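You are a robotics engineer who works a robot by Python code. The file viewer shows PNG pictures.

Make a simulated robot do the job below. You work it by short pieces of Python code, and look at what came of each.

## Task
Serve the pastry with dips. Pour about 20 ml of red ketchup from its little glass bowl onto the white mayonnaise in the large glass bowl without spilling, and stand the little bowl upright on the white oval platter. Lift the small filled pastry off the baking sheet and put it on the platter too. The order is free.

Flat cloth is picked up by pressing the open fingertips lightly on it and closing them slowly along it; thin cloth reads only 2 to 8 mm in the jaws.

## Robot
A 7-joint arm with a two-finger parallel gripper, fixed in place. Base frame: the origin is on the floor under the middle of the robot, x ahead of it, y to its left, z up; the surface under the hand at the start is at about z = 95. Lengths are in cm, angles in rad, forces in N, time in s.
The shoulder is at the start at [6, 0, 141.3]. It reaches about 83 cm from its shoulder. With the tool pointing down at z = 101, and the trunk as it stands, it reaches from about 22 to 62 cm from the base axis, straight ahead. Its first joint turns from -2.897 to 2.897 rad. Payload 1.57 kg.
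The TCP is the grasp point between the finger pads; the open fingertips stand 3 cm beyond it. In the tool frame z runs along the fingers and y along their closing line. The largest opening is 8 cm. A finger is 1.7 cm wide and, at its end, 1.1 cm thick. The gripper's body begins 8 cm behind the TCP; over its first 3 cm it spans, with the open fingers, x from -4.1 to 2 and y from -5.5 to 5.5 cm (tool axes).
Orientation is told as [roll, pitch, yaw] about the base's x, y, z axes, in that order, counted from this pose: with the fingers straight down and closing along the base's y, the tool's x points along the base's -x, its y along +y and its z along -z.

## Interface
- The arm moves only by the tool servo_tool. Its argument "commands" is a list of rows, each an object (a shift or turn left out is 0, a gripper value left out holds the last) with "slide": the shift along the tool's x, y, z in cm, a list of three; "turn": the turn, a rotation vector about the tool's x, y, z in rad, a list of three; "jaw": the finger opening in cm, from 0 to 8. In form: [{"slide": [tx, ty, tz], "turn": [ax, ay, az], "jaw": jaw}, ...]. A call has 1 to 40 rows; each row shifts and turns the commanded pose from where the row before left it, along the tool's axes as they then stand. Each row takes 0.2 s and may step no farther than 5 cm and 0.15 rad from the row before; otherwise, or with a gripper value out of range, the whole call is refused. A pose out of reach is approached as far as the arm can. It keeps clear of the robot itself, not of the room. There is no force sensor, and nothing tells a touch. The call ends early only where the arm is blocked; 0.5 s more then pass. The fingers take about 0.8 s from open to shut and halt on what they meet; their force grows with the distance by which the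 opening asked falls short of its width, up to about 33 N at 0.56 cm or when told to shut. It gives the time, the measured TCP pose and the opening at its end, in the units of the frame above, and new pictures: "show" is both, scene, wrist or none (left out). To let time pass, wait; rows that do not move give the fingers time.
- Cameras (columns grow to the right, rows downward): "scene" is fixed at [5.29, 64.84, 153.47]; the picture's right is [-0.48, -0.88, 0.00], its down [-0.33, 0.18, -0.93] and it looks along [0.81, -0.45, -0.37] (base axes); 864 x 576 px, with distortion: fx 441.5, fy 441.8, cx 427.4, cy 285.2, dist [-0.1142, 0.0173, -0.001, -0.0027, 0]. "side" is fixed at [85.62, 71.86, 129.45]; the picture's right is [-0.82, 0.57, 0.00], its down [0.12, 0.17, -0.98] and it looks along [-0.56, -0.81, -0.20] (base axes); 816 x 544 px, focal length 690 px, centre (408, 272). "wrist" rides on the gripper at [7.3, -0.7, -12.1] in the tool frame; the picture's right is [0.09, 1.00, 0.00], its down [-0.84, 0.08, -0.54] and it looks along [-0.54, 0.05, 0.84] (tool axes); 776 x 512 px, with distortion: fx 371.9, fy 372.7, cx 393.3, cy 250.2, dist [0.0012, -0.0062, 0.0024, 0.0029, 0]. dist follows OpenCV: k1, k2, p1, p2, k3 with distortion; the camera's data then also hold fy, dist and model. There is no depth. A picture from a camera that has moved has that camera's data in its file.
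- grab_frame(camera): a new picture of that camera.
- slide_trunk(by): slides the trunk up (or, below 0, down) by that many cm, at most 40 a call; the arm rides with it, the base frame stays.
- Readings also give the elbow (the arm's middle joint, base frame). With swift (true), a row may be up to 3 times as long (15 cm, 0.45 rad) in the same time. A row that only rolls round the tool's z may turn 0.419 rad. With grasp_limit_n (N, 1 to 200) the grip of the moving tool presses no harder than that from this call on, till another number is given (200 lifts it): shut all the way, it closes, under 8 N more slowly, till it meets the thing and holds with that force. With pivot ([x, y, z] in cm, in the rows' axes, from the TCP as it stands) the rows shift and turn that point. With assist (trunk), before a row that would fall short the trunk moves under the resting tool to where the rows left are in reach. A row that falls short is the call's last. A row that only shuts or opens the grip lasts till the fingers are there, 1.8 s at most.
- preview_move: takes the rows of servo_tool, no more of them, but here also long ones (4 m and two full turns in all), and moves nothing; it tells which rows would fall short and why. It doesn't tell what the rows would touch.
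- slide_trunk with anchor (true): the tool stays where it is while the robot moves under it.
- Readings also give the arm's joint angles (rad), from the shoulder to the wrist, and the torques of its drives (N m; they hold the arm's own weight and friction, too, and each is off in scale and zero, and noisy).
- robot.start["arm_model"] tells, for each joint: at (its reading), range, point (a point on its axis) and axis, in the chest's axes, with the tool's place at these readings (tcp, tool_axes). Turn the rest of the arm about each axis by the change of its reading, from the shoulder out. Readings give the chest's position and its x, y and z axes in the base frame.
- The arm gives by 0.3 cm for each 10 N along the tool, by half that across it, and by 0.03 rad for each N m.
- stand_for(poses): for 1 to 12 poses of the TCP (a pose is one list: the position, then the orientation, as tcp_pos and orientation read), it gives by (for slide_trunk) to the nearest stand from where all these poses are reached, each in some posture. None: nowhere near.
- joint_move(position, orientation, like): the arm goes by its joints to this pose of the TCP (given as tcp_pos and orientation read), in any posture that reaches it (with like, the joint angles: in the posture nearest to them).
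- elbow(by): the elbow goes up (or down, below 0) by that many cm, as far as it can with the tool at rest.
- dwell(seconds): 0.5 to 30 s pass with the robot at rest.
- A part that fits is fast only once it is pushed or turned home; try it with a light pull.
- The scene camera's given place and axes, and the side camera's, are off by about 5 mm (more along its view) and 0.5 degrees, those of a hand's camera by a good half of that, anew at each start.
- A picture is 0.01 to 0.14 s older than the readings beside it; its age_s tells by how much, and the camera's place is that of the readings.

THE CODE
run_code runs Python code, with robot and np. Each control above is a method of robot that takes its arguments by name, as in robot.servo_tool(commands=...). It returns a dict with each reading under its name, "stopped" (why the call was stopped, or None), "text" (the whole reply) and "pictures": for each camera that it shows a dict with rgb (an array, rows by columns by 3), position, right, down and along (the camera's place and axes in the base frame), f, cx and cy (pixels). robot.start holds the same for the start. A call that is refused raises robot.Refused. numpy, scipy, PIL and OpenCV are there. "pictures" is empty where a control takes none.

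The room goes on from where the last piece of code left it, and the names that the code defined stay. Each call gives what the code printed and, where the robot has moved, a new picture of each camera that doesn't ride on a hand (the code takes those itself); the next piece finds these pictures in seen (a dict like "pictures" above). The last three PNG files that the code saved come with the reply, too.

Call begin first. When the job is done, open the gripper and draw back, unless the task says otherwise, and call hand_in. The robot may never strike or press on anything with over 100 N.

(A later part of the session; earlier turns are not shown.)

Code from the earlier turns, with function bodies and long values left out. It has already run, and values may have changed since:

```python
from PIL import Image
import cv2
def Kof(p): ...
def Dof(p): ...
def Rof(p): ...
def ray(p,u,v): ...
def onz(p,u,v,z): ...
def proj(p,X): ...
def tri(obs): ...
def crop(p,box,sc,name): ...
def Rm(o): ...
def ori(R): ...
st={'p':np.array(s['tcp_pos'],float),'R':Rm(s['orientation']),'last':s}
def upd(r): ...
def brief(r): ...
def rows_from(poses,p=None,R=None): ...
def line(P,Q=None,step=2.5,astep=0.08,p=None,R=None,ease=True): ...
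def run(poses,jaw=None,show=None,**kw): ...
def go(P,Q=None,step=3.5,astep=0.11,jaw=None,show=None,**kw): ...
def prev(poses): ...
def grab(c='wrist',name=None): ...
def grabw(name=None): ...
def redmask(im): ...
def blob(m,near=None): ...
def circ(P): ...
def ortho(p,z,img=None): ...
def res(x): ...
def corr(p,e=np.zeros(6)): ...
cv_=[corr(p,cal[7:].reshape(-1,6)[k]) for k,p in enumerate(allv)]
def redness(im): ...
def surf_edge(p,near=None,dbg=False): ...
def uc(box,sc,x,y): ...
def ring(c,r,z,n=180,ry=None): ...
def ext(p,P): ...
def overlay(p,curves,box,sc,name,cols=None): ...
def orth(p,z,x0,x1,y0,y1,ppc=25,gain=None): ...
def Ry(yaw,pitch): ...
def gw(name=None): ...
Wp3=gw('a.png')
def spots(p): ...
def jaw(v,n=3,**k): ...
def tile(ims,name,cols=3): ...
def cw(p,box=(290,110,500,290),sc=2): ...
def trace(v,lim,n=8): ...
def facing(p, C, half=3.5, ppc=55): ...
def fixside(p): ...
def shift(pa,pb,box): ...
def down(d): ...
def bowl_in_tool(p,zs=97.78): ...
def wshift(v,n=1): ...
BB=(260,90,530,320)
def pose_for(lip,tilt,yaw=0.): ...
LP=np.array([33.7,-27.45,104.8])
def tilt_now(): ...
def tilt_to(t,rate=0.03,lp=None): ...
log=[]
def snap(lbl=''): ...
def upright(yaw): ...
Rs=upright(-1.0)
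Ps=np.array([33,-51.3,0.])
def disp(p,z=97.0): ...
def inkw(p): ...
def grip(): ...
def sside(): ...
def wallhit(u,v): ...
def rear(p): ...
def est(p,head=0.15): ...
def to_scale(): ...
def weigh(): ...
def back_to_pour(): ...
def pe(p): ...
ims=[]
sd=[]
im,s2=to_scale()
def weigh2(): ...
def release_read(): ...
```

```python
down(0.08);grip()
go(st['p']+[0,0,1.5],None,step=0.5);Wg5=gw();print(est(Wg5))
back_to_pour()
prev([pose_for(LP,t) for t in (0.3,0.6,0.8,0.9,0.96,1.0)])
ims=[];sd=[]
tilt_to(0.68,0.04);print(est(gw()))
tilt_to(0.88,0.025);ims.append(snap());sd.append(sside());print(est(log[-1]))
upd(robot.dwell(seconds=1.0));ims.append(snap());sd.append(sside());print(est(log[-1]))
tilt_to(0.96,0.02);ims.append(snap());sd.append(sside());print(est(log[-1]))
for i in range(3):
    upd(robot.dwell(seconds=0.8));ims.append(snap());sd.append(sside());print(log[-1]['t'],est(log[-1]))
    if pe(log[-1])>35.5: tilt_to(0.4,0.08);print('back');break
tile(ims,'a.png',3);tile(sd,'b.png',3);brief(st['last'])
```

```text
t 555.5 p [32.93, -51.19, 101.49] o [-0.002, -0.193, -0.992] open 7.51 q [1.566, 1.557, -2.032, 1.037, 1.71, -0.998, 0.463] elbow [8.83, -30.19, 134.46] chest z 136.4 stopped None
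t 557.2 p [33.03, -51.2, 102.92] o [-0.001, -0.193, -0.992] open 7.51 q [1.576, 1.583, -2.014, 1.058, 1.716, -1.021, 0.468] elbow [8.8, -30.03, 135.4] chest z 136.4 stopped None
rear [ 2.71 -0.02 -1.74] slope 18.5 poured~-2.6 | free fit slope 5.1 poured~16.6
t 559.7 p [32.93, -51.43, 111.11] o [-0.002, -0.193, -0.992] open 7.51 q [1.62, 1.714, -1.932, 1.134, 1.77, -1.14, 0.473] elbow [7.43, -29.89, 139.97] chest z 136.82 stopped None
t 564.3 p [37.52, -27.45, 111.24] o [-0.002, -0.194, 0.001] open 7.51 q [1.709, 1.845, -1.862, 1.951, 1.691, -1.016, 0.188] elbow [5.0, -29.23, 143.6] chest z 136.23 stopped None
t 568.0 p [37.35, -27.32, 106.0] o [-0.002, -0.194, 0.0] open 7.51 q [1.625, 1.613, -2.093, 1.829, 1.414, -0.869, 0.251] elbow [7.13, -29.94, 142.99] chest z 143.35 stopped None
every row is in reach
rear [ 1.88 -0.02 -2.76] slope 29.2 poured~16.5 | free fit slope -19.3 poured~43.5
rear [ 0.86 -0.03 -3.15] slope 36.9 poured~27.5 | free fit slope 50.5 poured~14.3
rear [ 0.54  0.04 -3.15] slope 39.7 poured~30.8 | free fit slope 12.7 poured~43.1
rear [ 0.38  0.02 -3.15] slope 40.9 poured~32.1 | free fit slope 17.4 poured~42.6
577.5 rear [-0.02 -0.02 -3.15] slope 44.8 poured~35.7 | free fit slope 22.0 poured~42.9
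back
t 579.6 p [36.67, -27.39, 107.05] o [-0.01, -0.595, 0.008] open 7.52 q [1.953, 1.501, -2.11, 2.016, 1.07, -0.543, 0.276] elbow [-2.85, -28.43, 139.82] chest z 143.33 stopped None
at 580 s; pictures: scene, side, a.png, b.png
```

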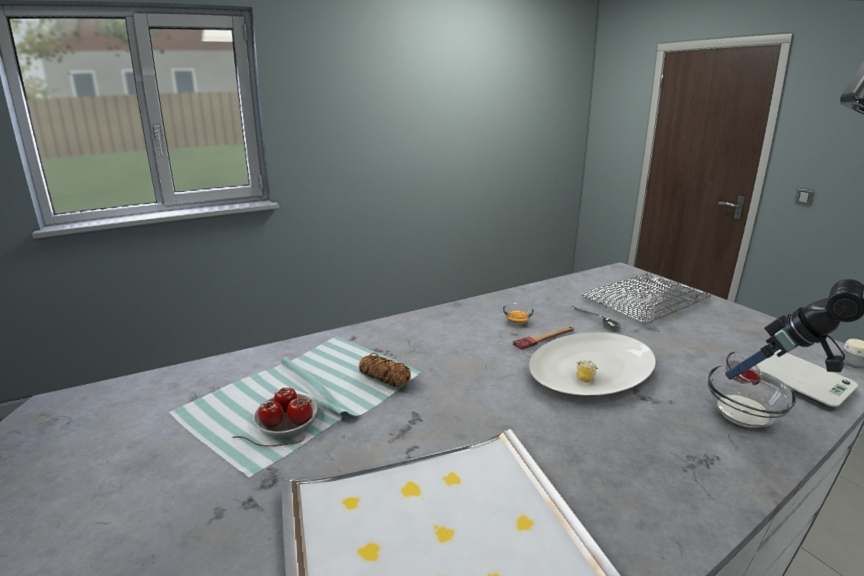

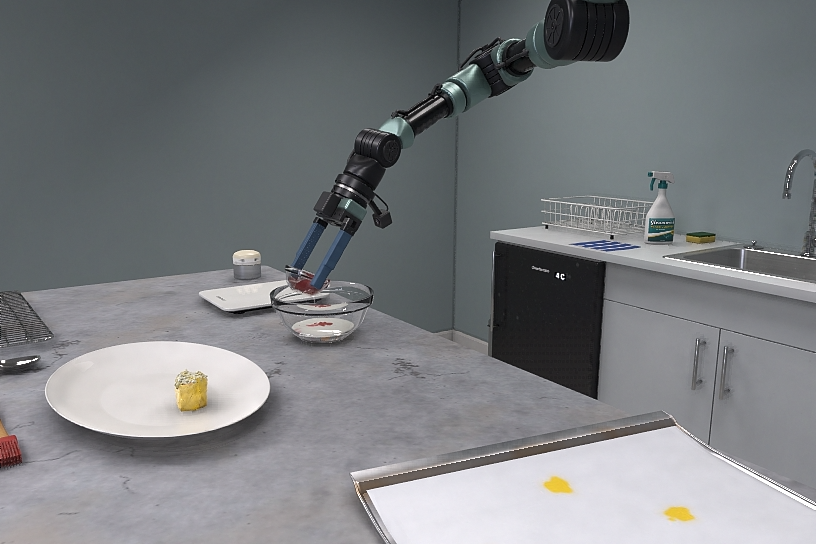

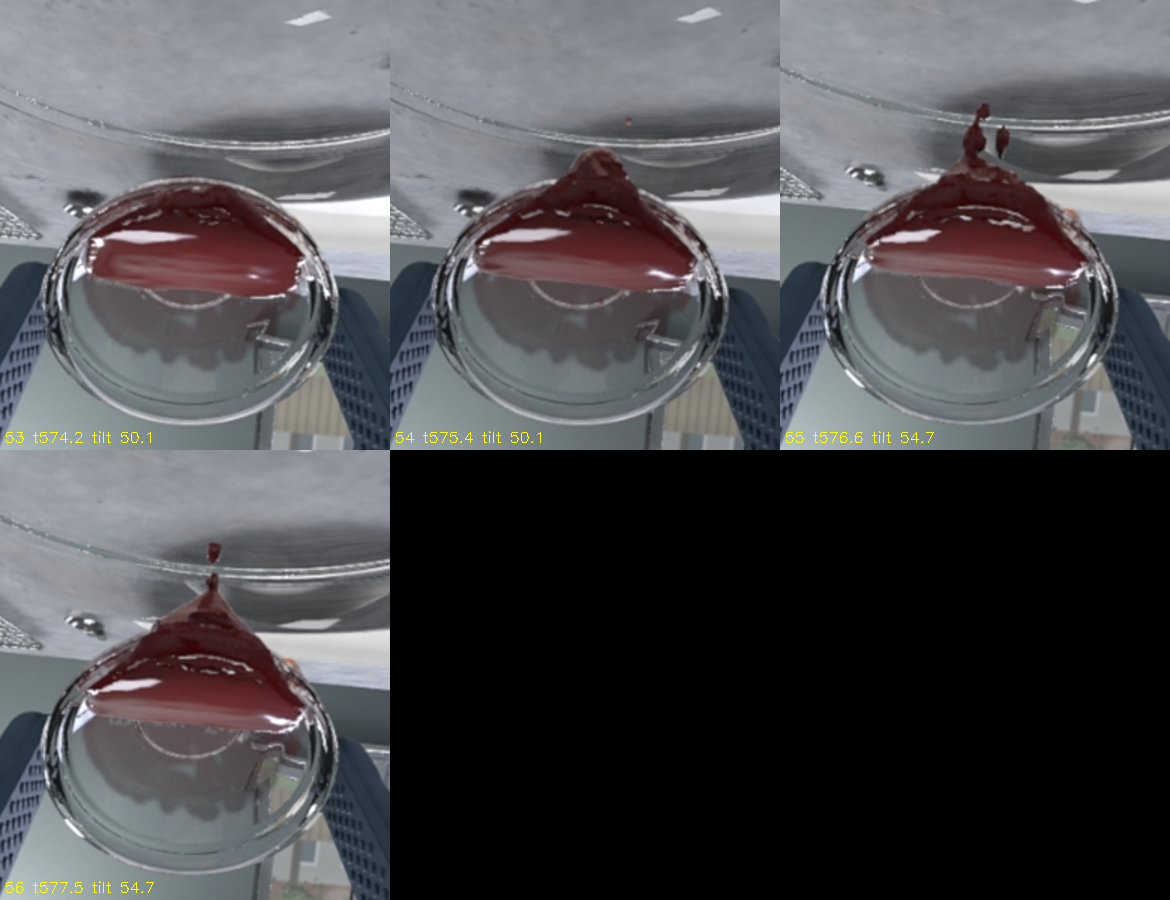

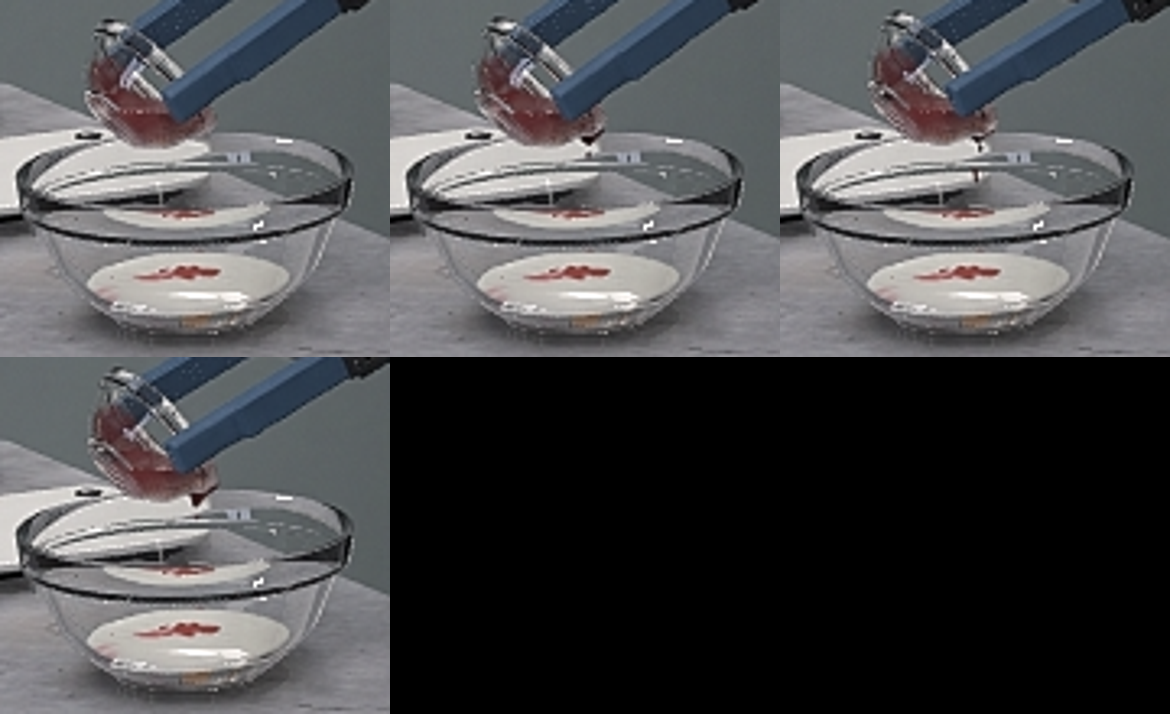

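```python
ims=[snap()];sd=[sside()]
tilt_to(0.0,0.05);upd(robot.dwell(seconds=4));ims.append(snap());sd.append(sside());print(est(log[-1]))
im,s2=to_scale();ims.append(im);sd.append(sside())
tile(ims,'a.png',3);tile(sd,'b.png',3);crop(grab('side'),(280,230,350,285),12,'c.png')
```

```text
rear [ 2.18  0.01 -2.52] slope 26.2 poured~11.6 | free fit slope 25.6 poured~12.3
t 588.8 p [35.98, -27.55, 111.29] o [-0.005, -0.193, 0.007] open 7.52 q [1.71, 1.676, -2.005, 1.927, 1.466, -0.941, 0.227] elbow [4.77, -30.18, 146.62] chest z 144.62 stopped None
rear [ 2.18  0.01 -2.51] slope 26.1 poured~11.4 | free fit slope 23.9 poured~14.8
at 593 s; pictures: scene, side, a.png, b.png, c.png
```

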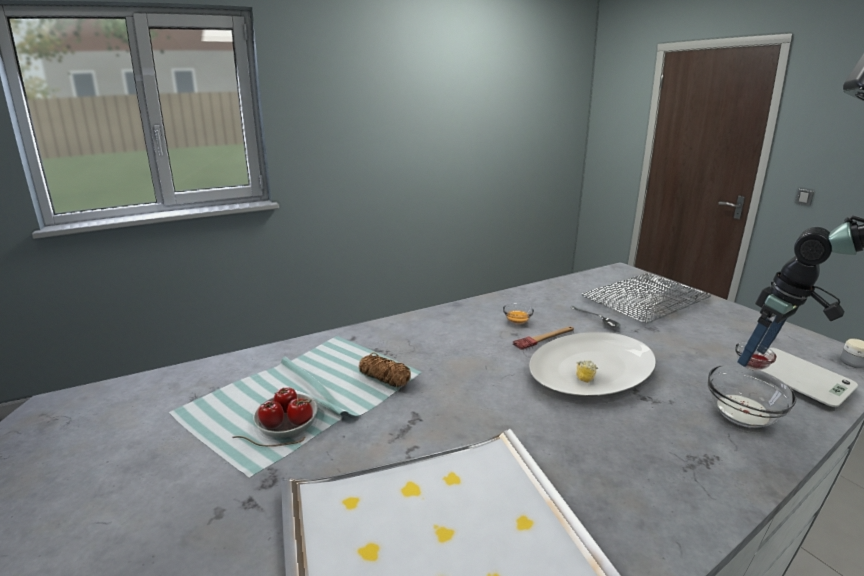

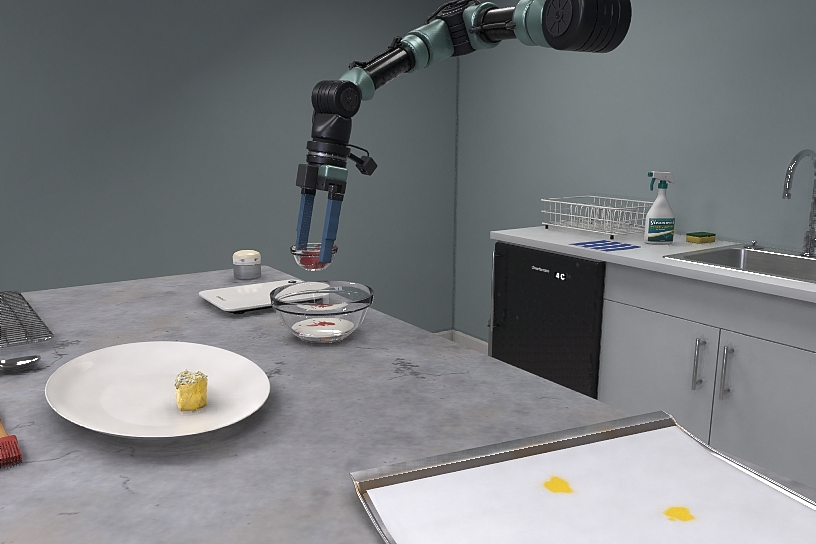

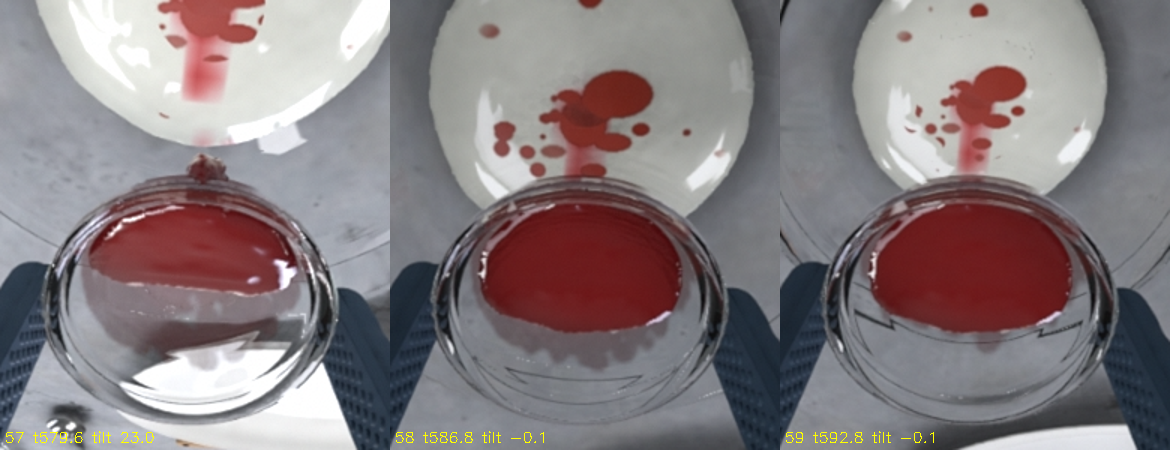

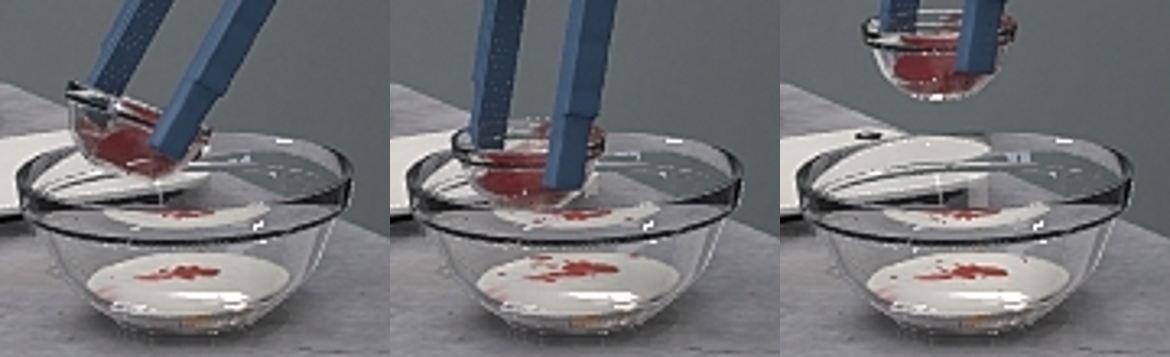

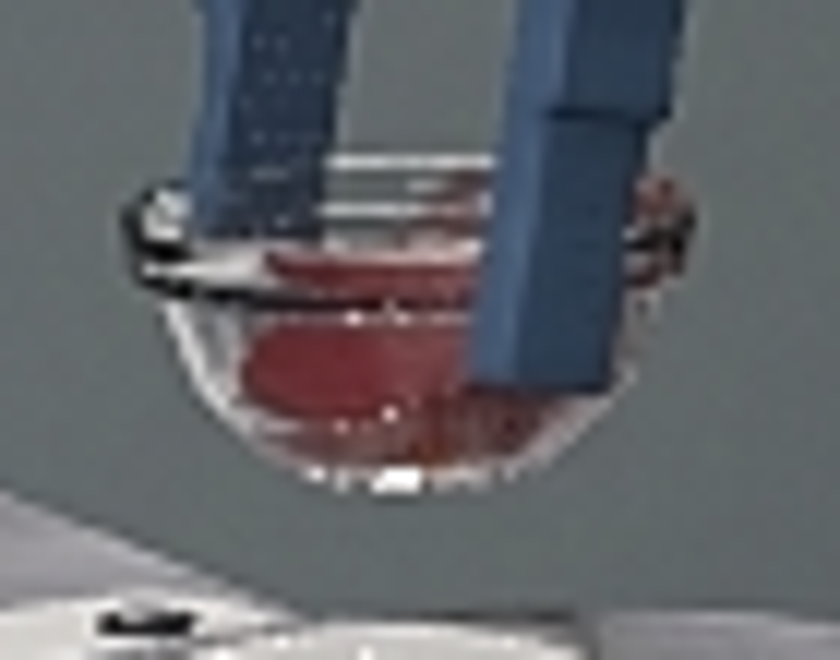

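```python
weigh2()
```

```text
t 599.3 p [32.93, -51.24, 110.74] o [0.0, -0.19, -0.996] open 7.52 q [1.628, 1.735, -1.92, 1.143, 1.782, -1.157, 0.476] elbow [6.93, -29.9, 139.4] chest z 135.29 stopped None
t 602.0 p [33.05, -51.53, 102.24] o [0.0, -0.19, -0.996] open 7.52 q [1.581, 1.555, -1.979, 1.042, 1.681, -1.038, 0.464] elbow [8.55, -29.94, 134.24] chest z 135.97 stopped None
t 609.1 p [33.01, -51.49, 101.42] o [0.0, -0.19, -0.996] open 7.52 q [1.576, 1.539, -1.981, 1.03, 1.672, -1.031, 0.461] elbow [8.62, -29.88, 133.91] chest z 135.97 stopped None
at 609 s; pictures: scene, side, a.png
```

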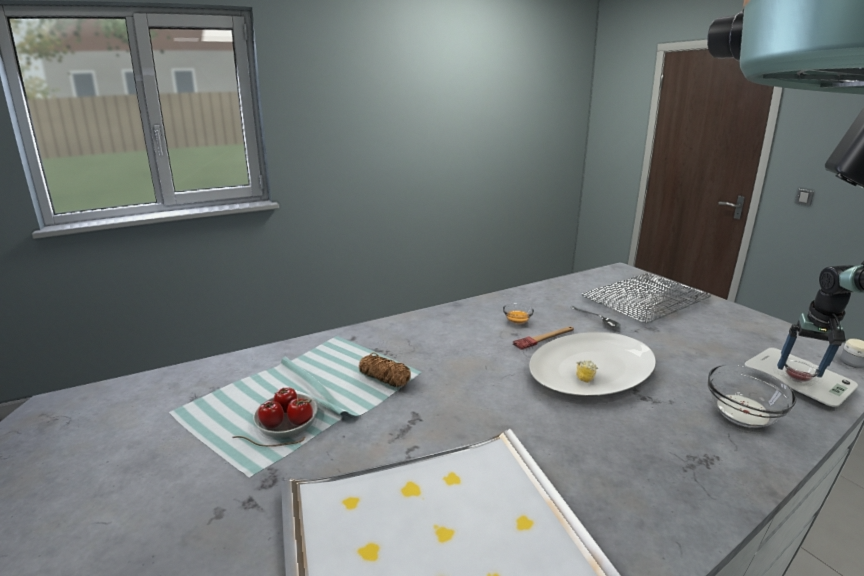

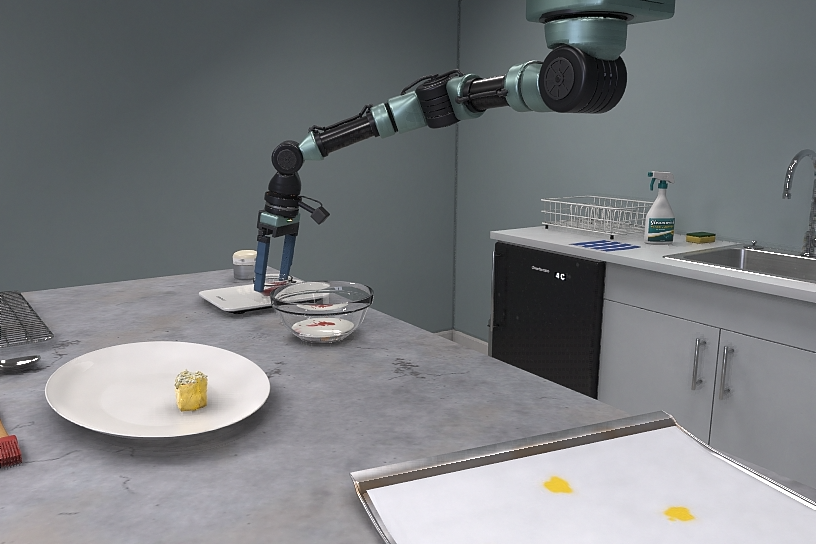

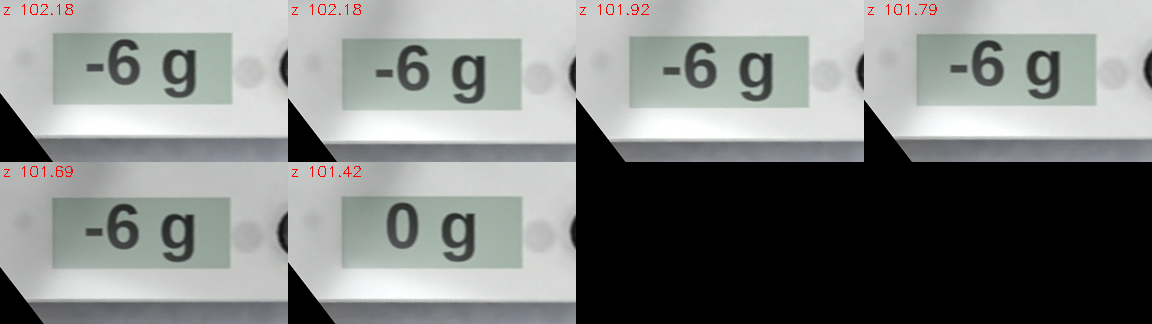

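```python
Wsc3=release_read()
```

```text
rear [ 2.17  0.01 -2.52] slope 26.4 poured~11.9 | free fit slope 23.8 poured~15.4
t 613.1 p [33.01, -51.49, 101.42] o [0.0, -0.19, -0.996] open 7.99 q [1.576, 1.539, -1.981, 1.028, 1.672, -1.031, 0.461] elbow [8.62, -29.88, 133.91] chest z 135.97 stopped None
at 613 s; pictures: scene, side, b.png, c.png
```

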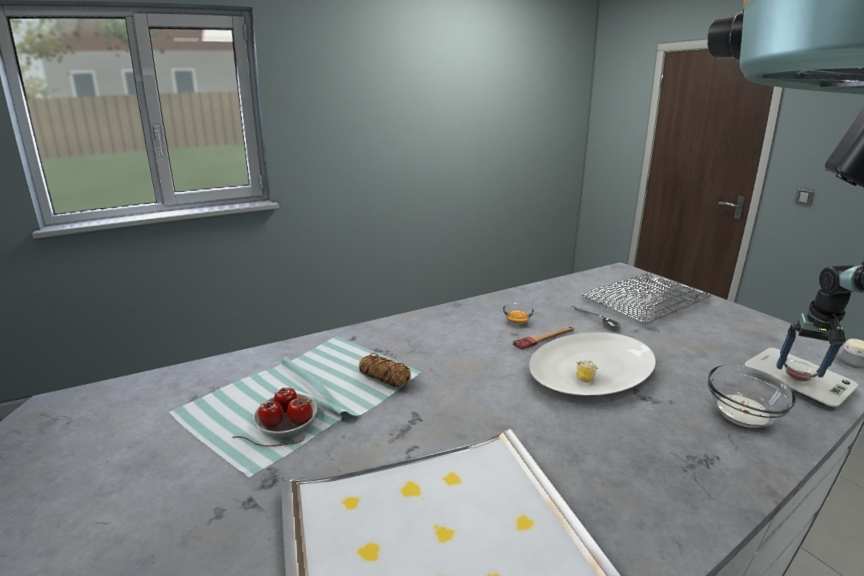

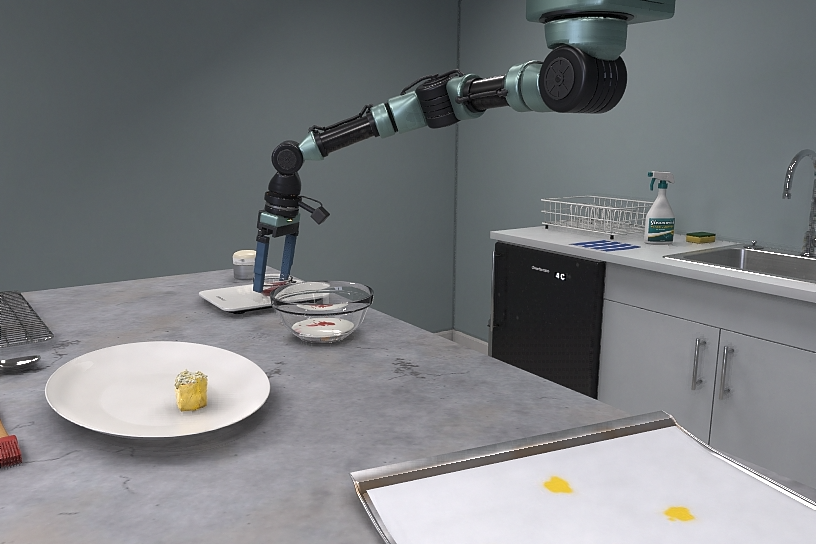

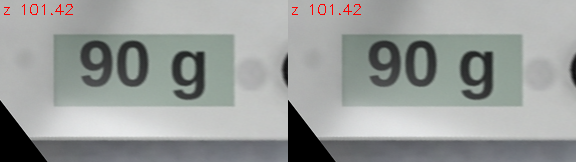

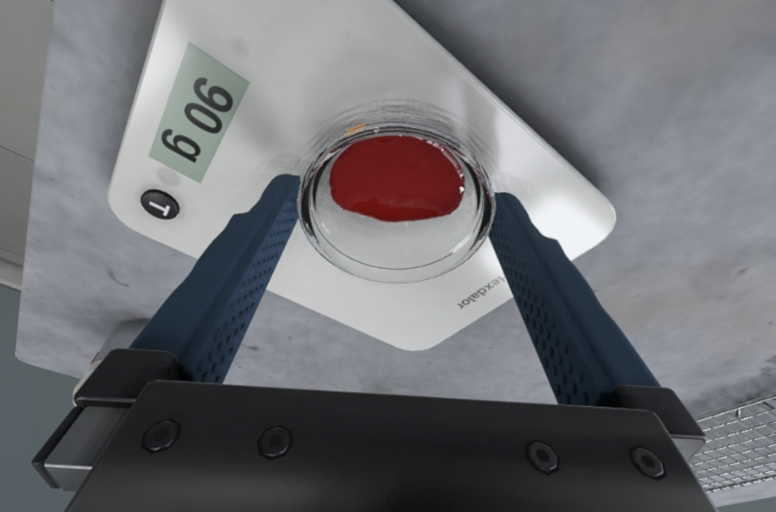

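```python
grip()
go(st['p']+[0,0,1.5],None,step=0.5)
go(Ps+[0,0,110],Rs,step=1.3)
Rpl=upright(-0.3);Ppl=np.array([62.6,-18.0,0])
prev([(np.array([48,-35,110.]),upright(-0.65)),(Ppl+[0,0,108],Rpl),(Ppl+[0,0,99.8],Rpl)])
```

```text
t 615.0 p [33.01, -51.49, 101.42] o [0.0, -0.19, -0.996] open 7.54 q [1.576, 1.539, -1.981, 1.028, 1.672, -1.031, 0.461] elbow [8.62, -29.88, 133.91] chest z 135.97 stopped None
t 616.8 p [32.9, -51.44, 103.06] o [0.0, -0.19, -0.996] open 7.54 q [1.592, 1.567, -1.963, 1.061, 1.676, -1.054, 0.471] elbow [8.02, -29.94, 134.42] chest z 135.97 stopped None
t 619.0 p [32.93, -51.24, 110.11] o [0.0, -0.19, -0.996] open 7.54 q [1.632, 1.695, -1.902, 1.14, 1.737, -1.154, 0.483] elbow [7.05, -29.82, 138.74] chest z 135.95 stopped None
every row is in reach
at 619 s; pictures: scene, side
```

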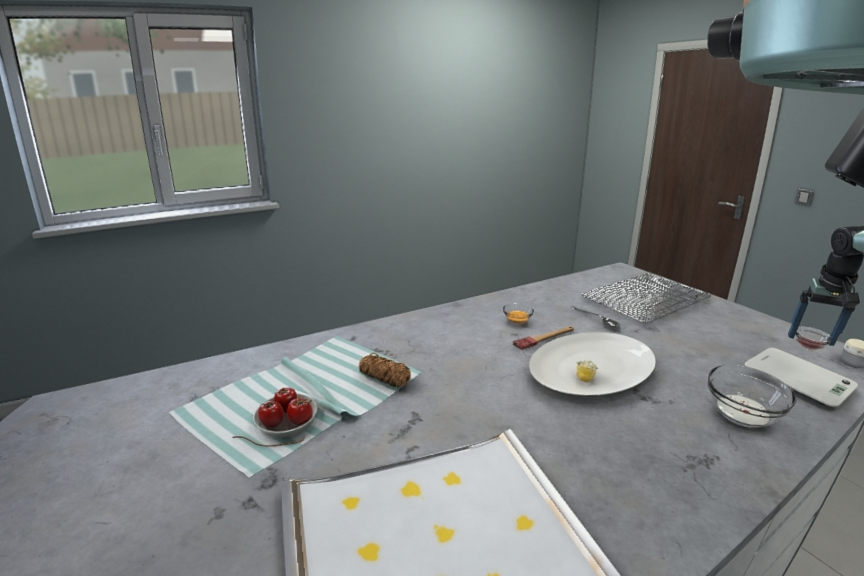

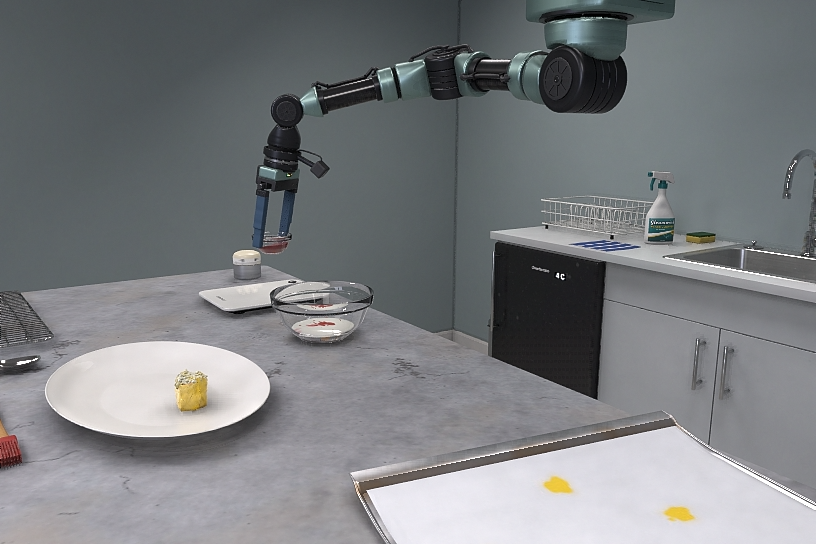

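```python
upd(robot.slide_trunk(by=-3,anchor=True))
go(Ppl+[0,0,109],Rpl,step=2.0,astep=0.08);gw('a.png')
go(Ppl+[0,0,101.1],Rpl,step=1.2);upd(robot.dwell(seconds=0.5));pa=gw('b.png')
crop(grab('side'),(110,320,260,430),6,'c.png')
```

```text
t 627.3 p [62.51, -17.83, 108.82] o [-0.008, -0.198, -0.291] open 7.54 q [0.813, 1.665, -1.819, 1.054, 1.669, -1.236, 0.531] elbow [28.85, -19.8, 135.35] chest z 133.24 stopped None
t 630.0 p [62.58, -18.11, 101.1] o [0.0, -0.199, -0.294] open 7.54 q [0.78, 1.548, -1.892, 0.983, 1.634, -1.119, 0.511] elbow [29.15, -19.21, 131.12] chest z 132.62 stopped None
at 630 s; pictures: scene, side, a.png, b.png, c.png
```

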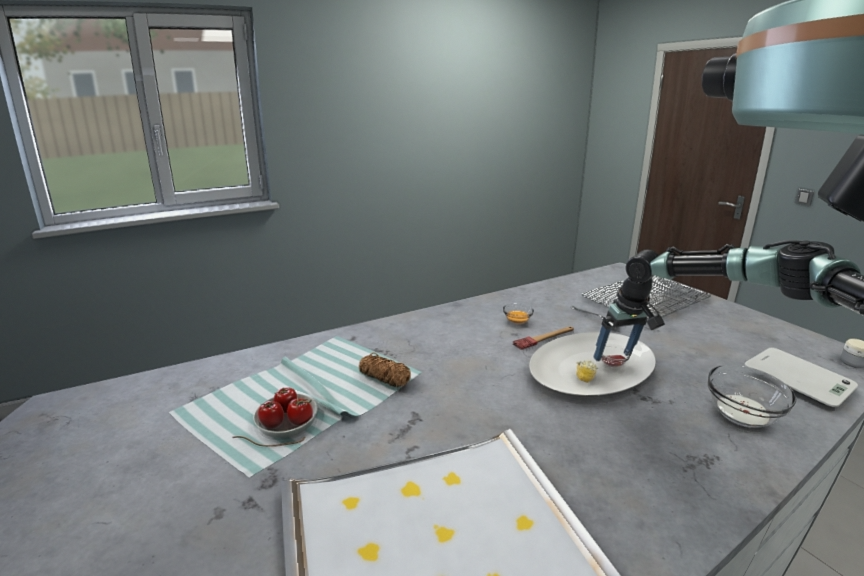

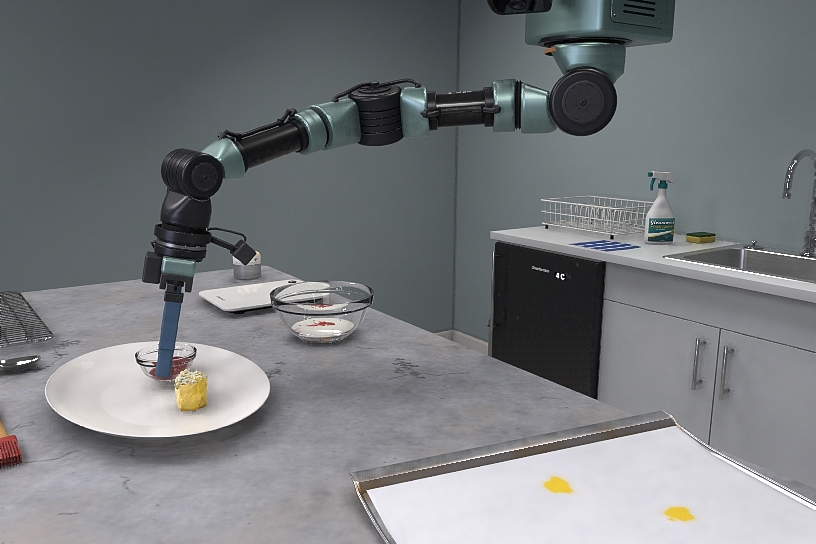

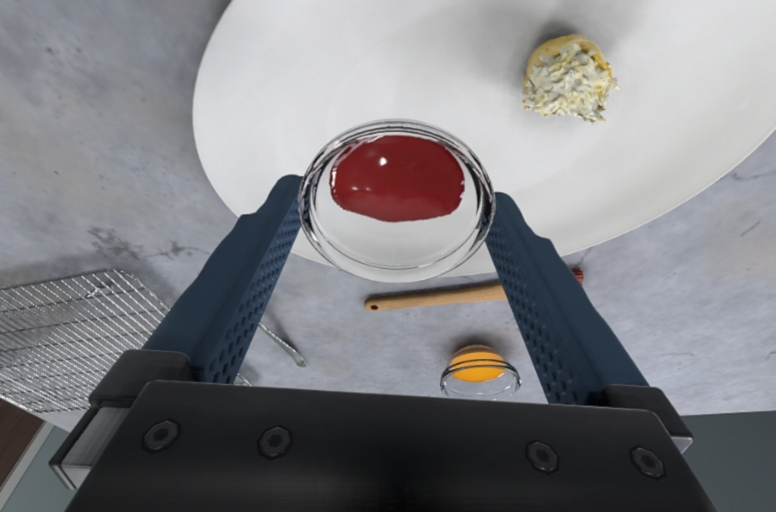

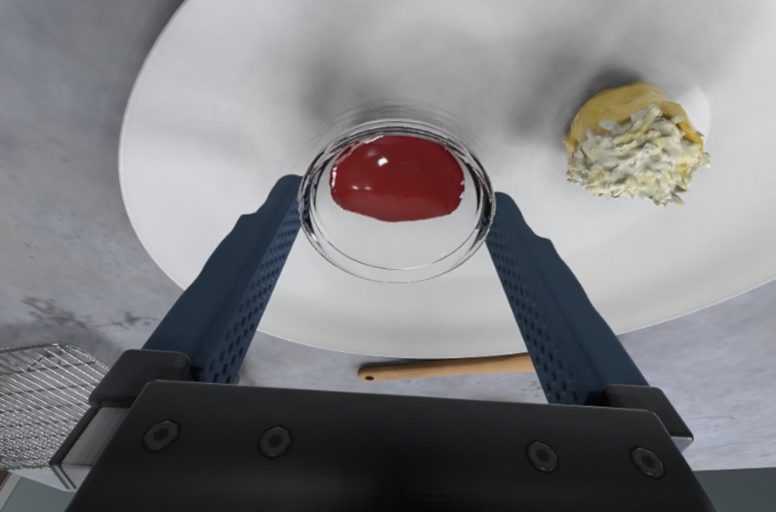

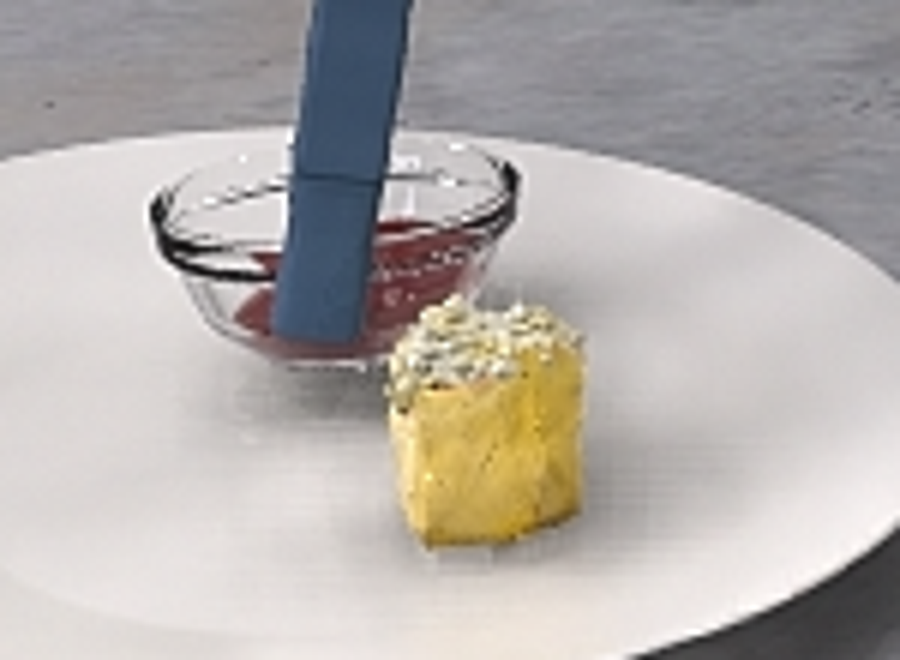

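```python
def pshift(pa,pb):
    g=lambda p:cv2.cvtColor(p['rgb'],cv2.COLOR_RGB2GRAY).astype(np.float32)
    a,b=g(pa),g(pb);t=a[125:205,590:700];w=b[115:215,580:710]
    c=cv2.matchTemplate(w,t,cv2.TM_CCOEFF_NORMED);k=np.unravel_index(c.argmax(),c.shape);sub=lambda m,z,p:(m-p)/(2*(m-2*z+p))
    return np.array([k[1]-10+sub(c[k[0],k[1]-1],c[k],c[k[0],k[1]+1]),k[0]-10+sub(c[k[0]-1,k[1]],c[k],c[k[0]+1,k[1]])])
go(Ppl+[0,0,100.7],Rpl,step=0.4);upd(robot.dwell(seconds=0.5));pa=gw();small=0
for i in range(8):
    down(0.15);upd(robot.dwell(seconds=0.5));p=gw();d=pshift(pa,p);pa=p
    print(st['p'],d,st['last']['joint torques'])
    small=small+1 if d[1]<1.0 else 0
    if small>=2 or st['p'][2]<99.8: break
Image.fromarray(p['rgb']).save('b.png');crop(grab('side'),(110,320,260,430),6,'c.png')
```

```text
t 631.1 p [62.69, -17.96, 100.87] o [0.001, -0.188, -0.294] open 7.54 q [0.766, 1.538, -1.887, 0.953, 1.639, -1.126, 0.496] elbow [29.73, -18.82, 130.73] chest z 132.62 stopped None
[ 62.66 -17.9  100.61] [2.46 5.1 ] [0.26, 18.55, 4.02, -1.28, -0.13, 0.17, 0.01]
[ 62.59 -17.91 100.39] [-0.33  0.98] [0.18, 18.97, 3.97, -0.95, -0.12, 0.15, -0.03]
[ 62.77 -17.91 100.35] [3.53 2.79] [0.34, 18.76, 3.88, -1.03, -0.09, 0.15, -0.02]
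[ 62.77 -17.92 100.34] [0.64 0.16] [0.18, 16.56, 3.32, -0.78, -0.03, -0.02, 0.0]
[ 62.77 -17.92 100.34] [0.04 0.11] [0.25, 15.22, 2.98, -0.84, -0.03, -0.03, 0.0]
at 637 s; pictures: scene, side, b.png, c.png
```

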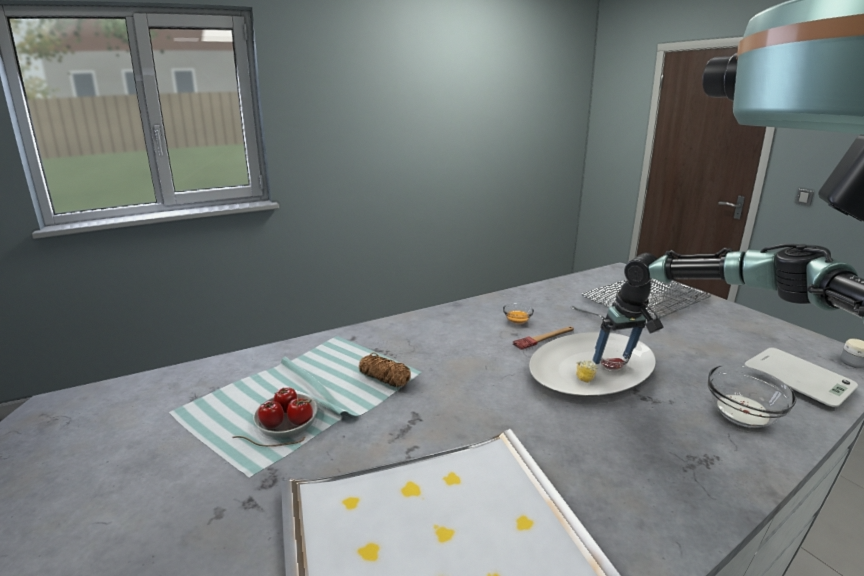

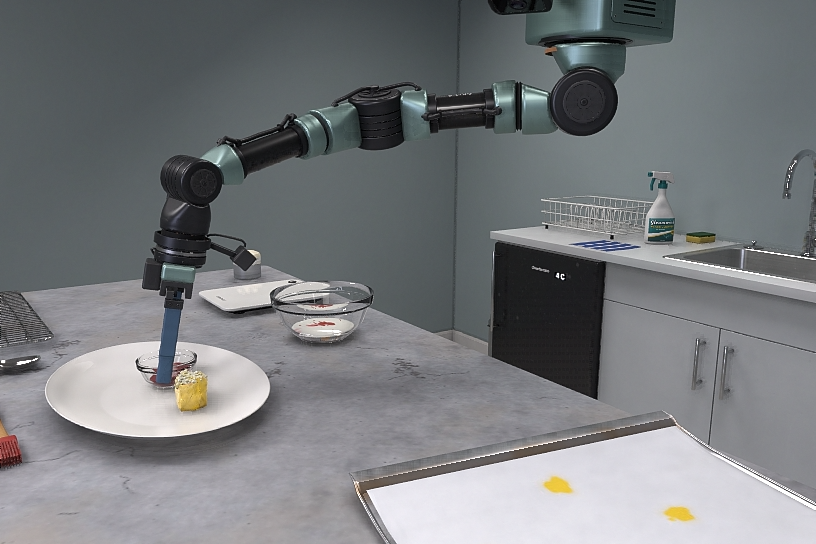

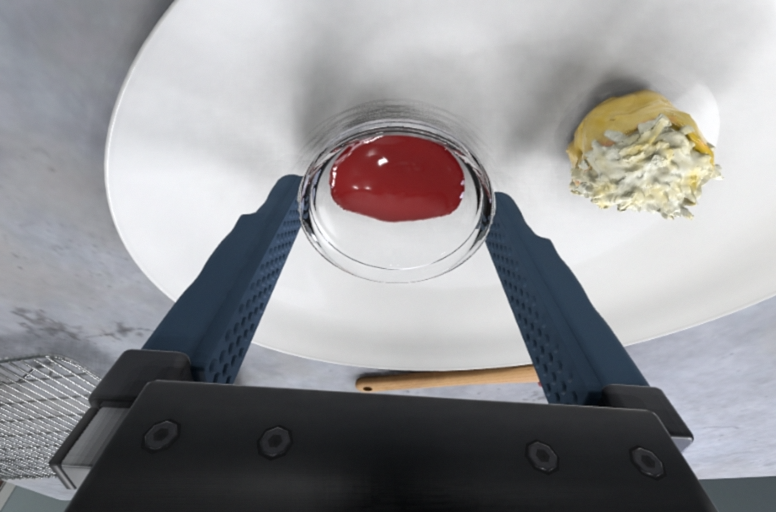

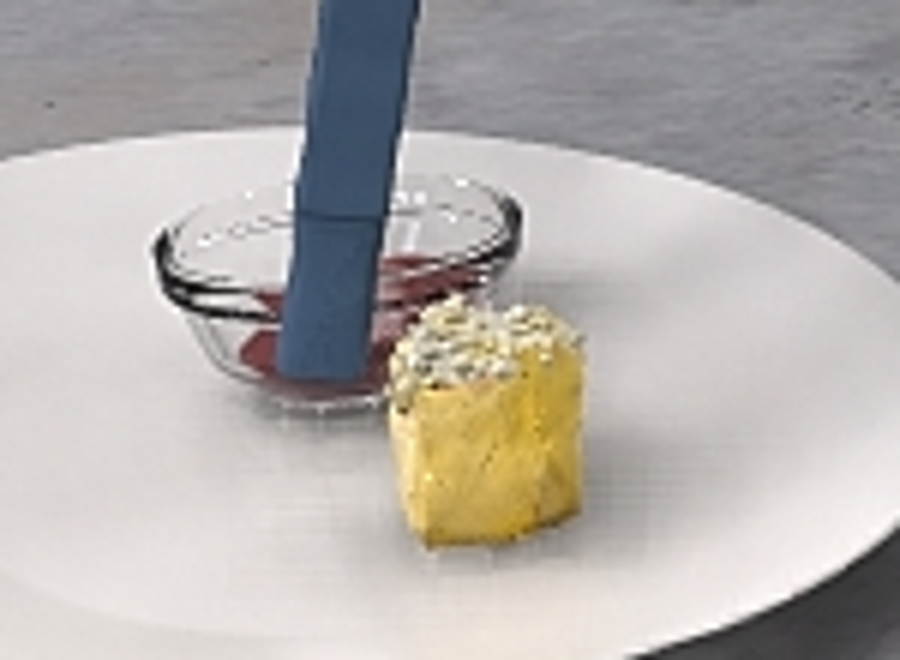

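```python
down(-0.2)
upd(robot.servo_tool(commands=[{'jaw':8.0},{},{}],grasp_limit_n=200));upd(robot.dwell(seconds=1));brief(st['last']);ims=[cw(gw(),BB)]
bk=-np.array([np.cos(-0.294),np.sin(-0.294),0])
wshift(bk*1.2,4);ims.append(cw(gw(),BB))
wshift(bk*2.2+[0,0,0.5],4);ims.append(cw(gw(),BB))
go(st['p']+bk*1+[0,0,8],None,step=1.5);upd(robot.dwell(seconds=1));Wf1=gw('b.png')
tile(ims,'a.png',3);crop(grab('side'),(110,320,260,430),6,'c.png')
```

```text
t 639.4 p [62.74, -17.8, 100.27] o [0.002, -0.19, -0.292] open 8.0 q [0.768, 1.527, -1.888, 0.955, 1.628, -1.117, 0.499] elbow [29.76, -18.58, 130.57] chest z 132.6 stopped None
t 643.9 p [58.53, -16.75, 108.76] o [0.0, -0.192, -0.292] open 8.0 q [0.953, 1.719, -1.831, 1.337, 1.66, -1.203, 0.67] elbow [25.46, -22.64, 136.61] chest z 132.91 stopped None
at 645 s; pictures: scene, side, b.png, a.png, c.png
```

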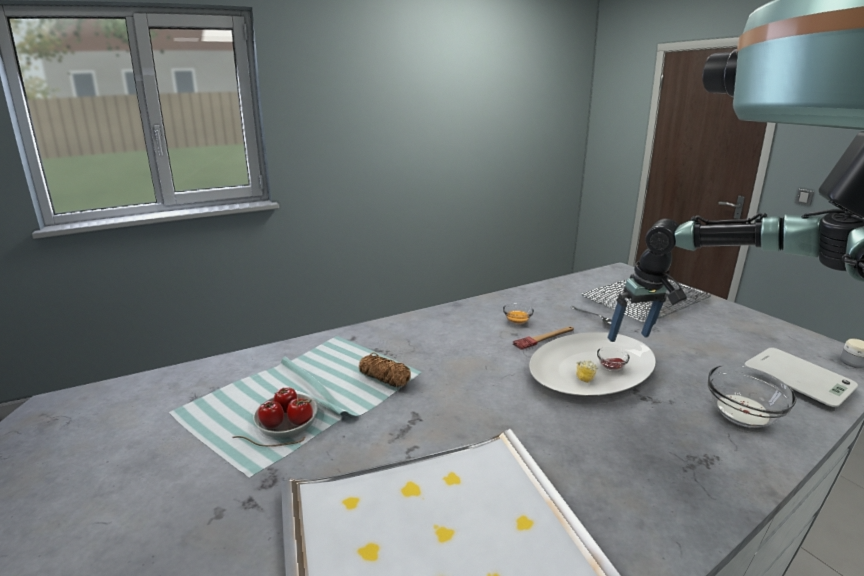

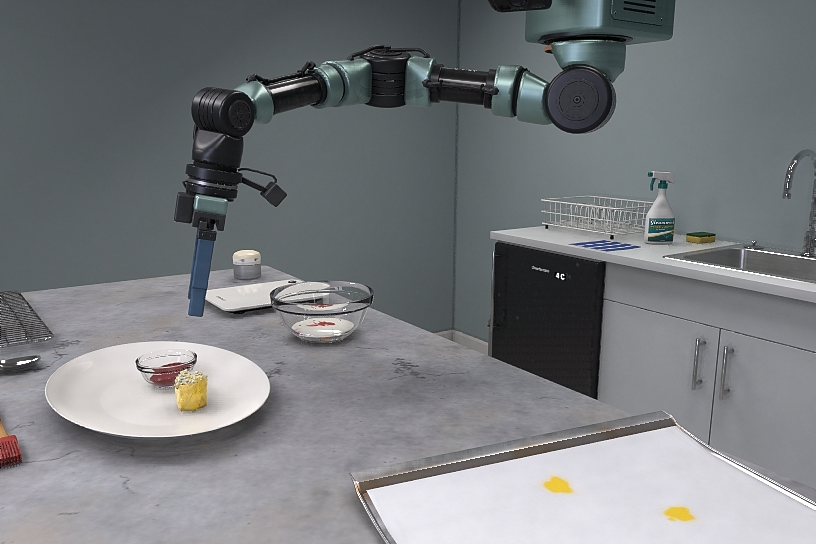

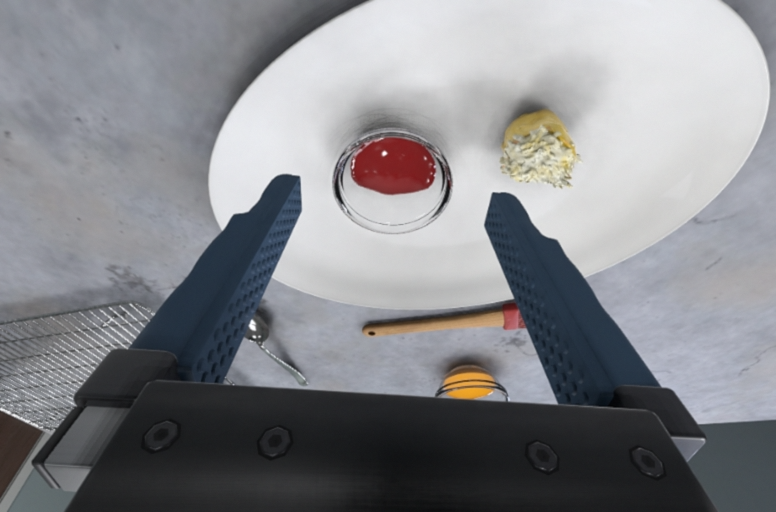

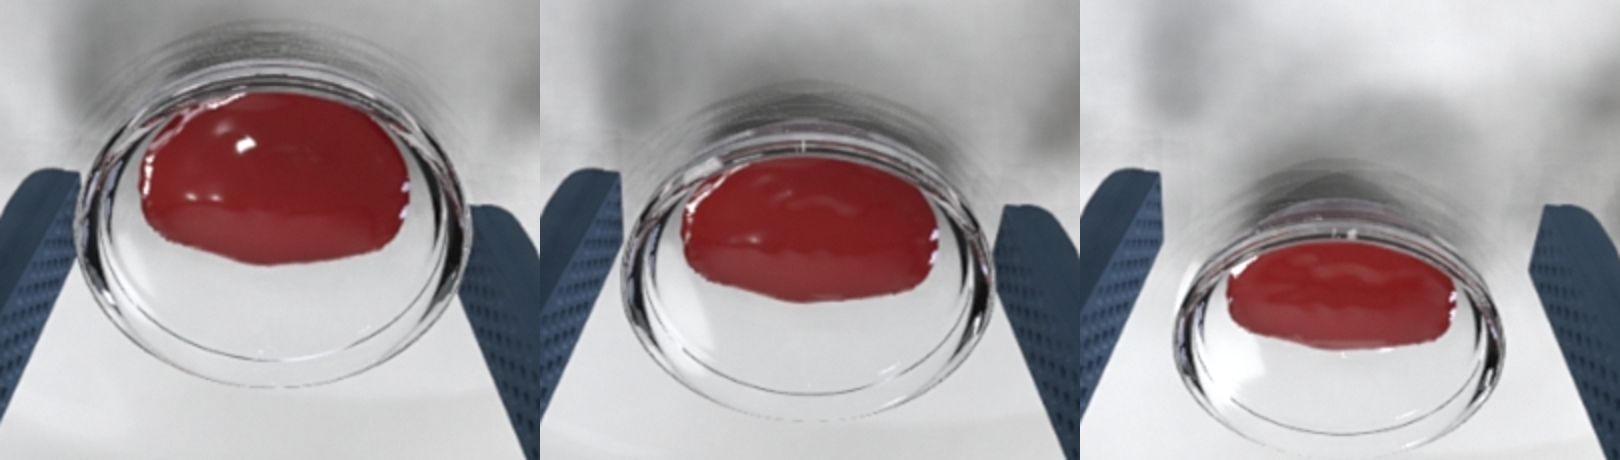

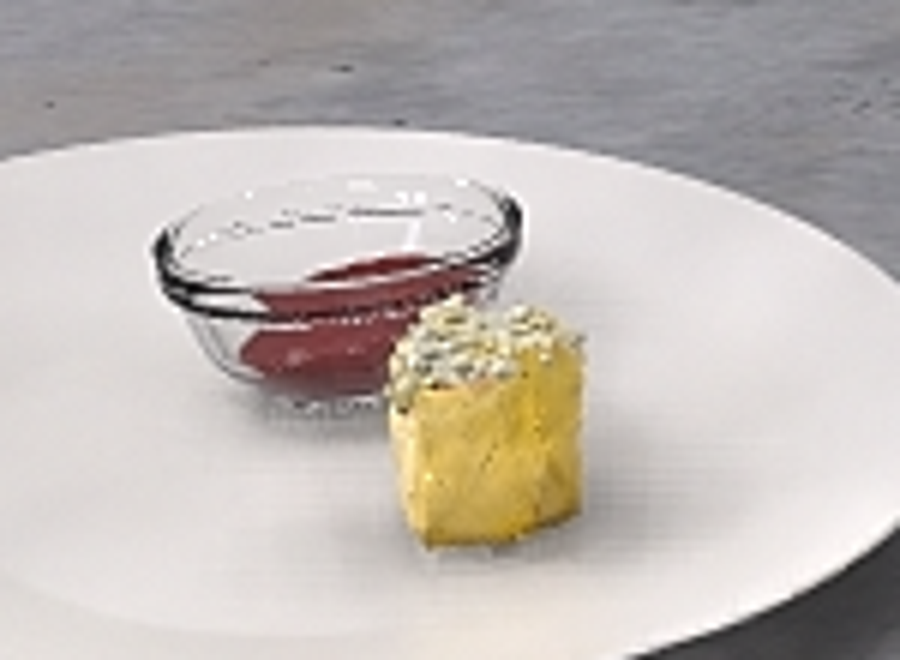

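```python
D=fixside(grab('side'))
go([59.5,-8.3,106],Rm([0,-0.35,-0.15]));upd(robot.dwell(seconds=0.5));q1=gw()
go([62,-9,106.5],Rm([0,-0.3,0.9]));upd(robot.dwell(seconds=0.5));q2=gw()
go([61,-8.3,107],Rm([0,0.0,-0.15]));upd(robot.dwell(seconds=0.5));q3=gw()
tile([facing(q,[62.5,-8.6,97.9]) for q in [q1,q2,q3]]+[facing(q,[39.5,30.1,97.3]) for q in [Wp3,cv_[9],cv_[0]]],'a.png',3)
overlay(D,[ring((62.95,-17.9),3.85,99.4)],(120,335,215,400),9,'b.png')
go([38,-27,120],Rm([0,0.25,0]));upd(robot.dwell(seconds=0.5));q4=gw('c.png')
```

```text
t 646.1 p [59.69, -8.21, 106.12] o [0.001, -0.349, -0.157] open 8.0 q [0.892, 1.705, -1.885, 1.562, 1.429, -1.026, 0.904] elbow [27.01, -21.48, 136.1] chest z 132.85 stopped None
t 650.3 p [61.8, -8.98, 106.4] o [-0.008, -0.299, 0.909] open 8.0 q [0.836, 1.541, -1.71, 1.147, 1.773, -1.183, -0.642] elbow [28.18, -20.32, 132.23] chest z 133.37 stopped None
t 654.3 p [60.89, -8.24, 107.0] o [0.001, 0.001, -0.154] open 8.0 q [0.632, 1.574, -1.789, 0.984, 1.696, -1.389, 0.494] elbow [31.8, -15.39, 134.36] chest z 135.15 stopped None
t 658.2 p [38.3, -27.02, 120.19] o [0.0, 0.245, -0.003] open 8.0 q [1.412, 1.854, -1.646, 1.566, 1.888, -1.742, 0.136] elbow [13.35, -27.88, 143.32] chest z 135.0 stopped None
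at 659 s; pictures: scene, side, a.png, b.png, c.png
```

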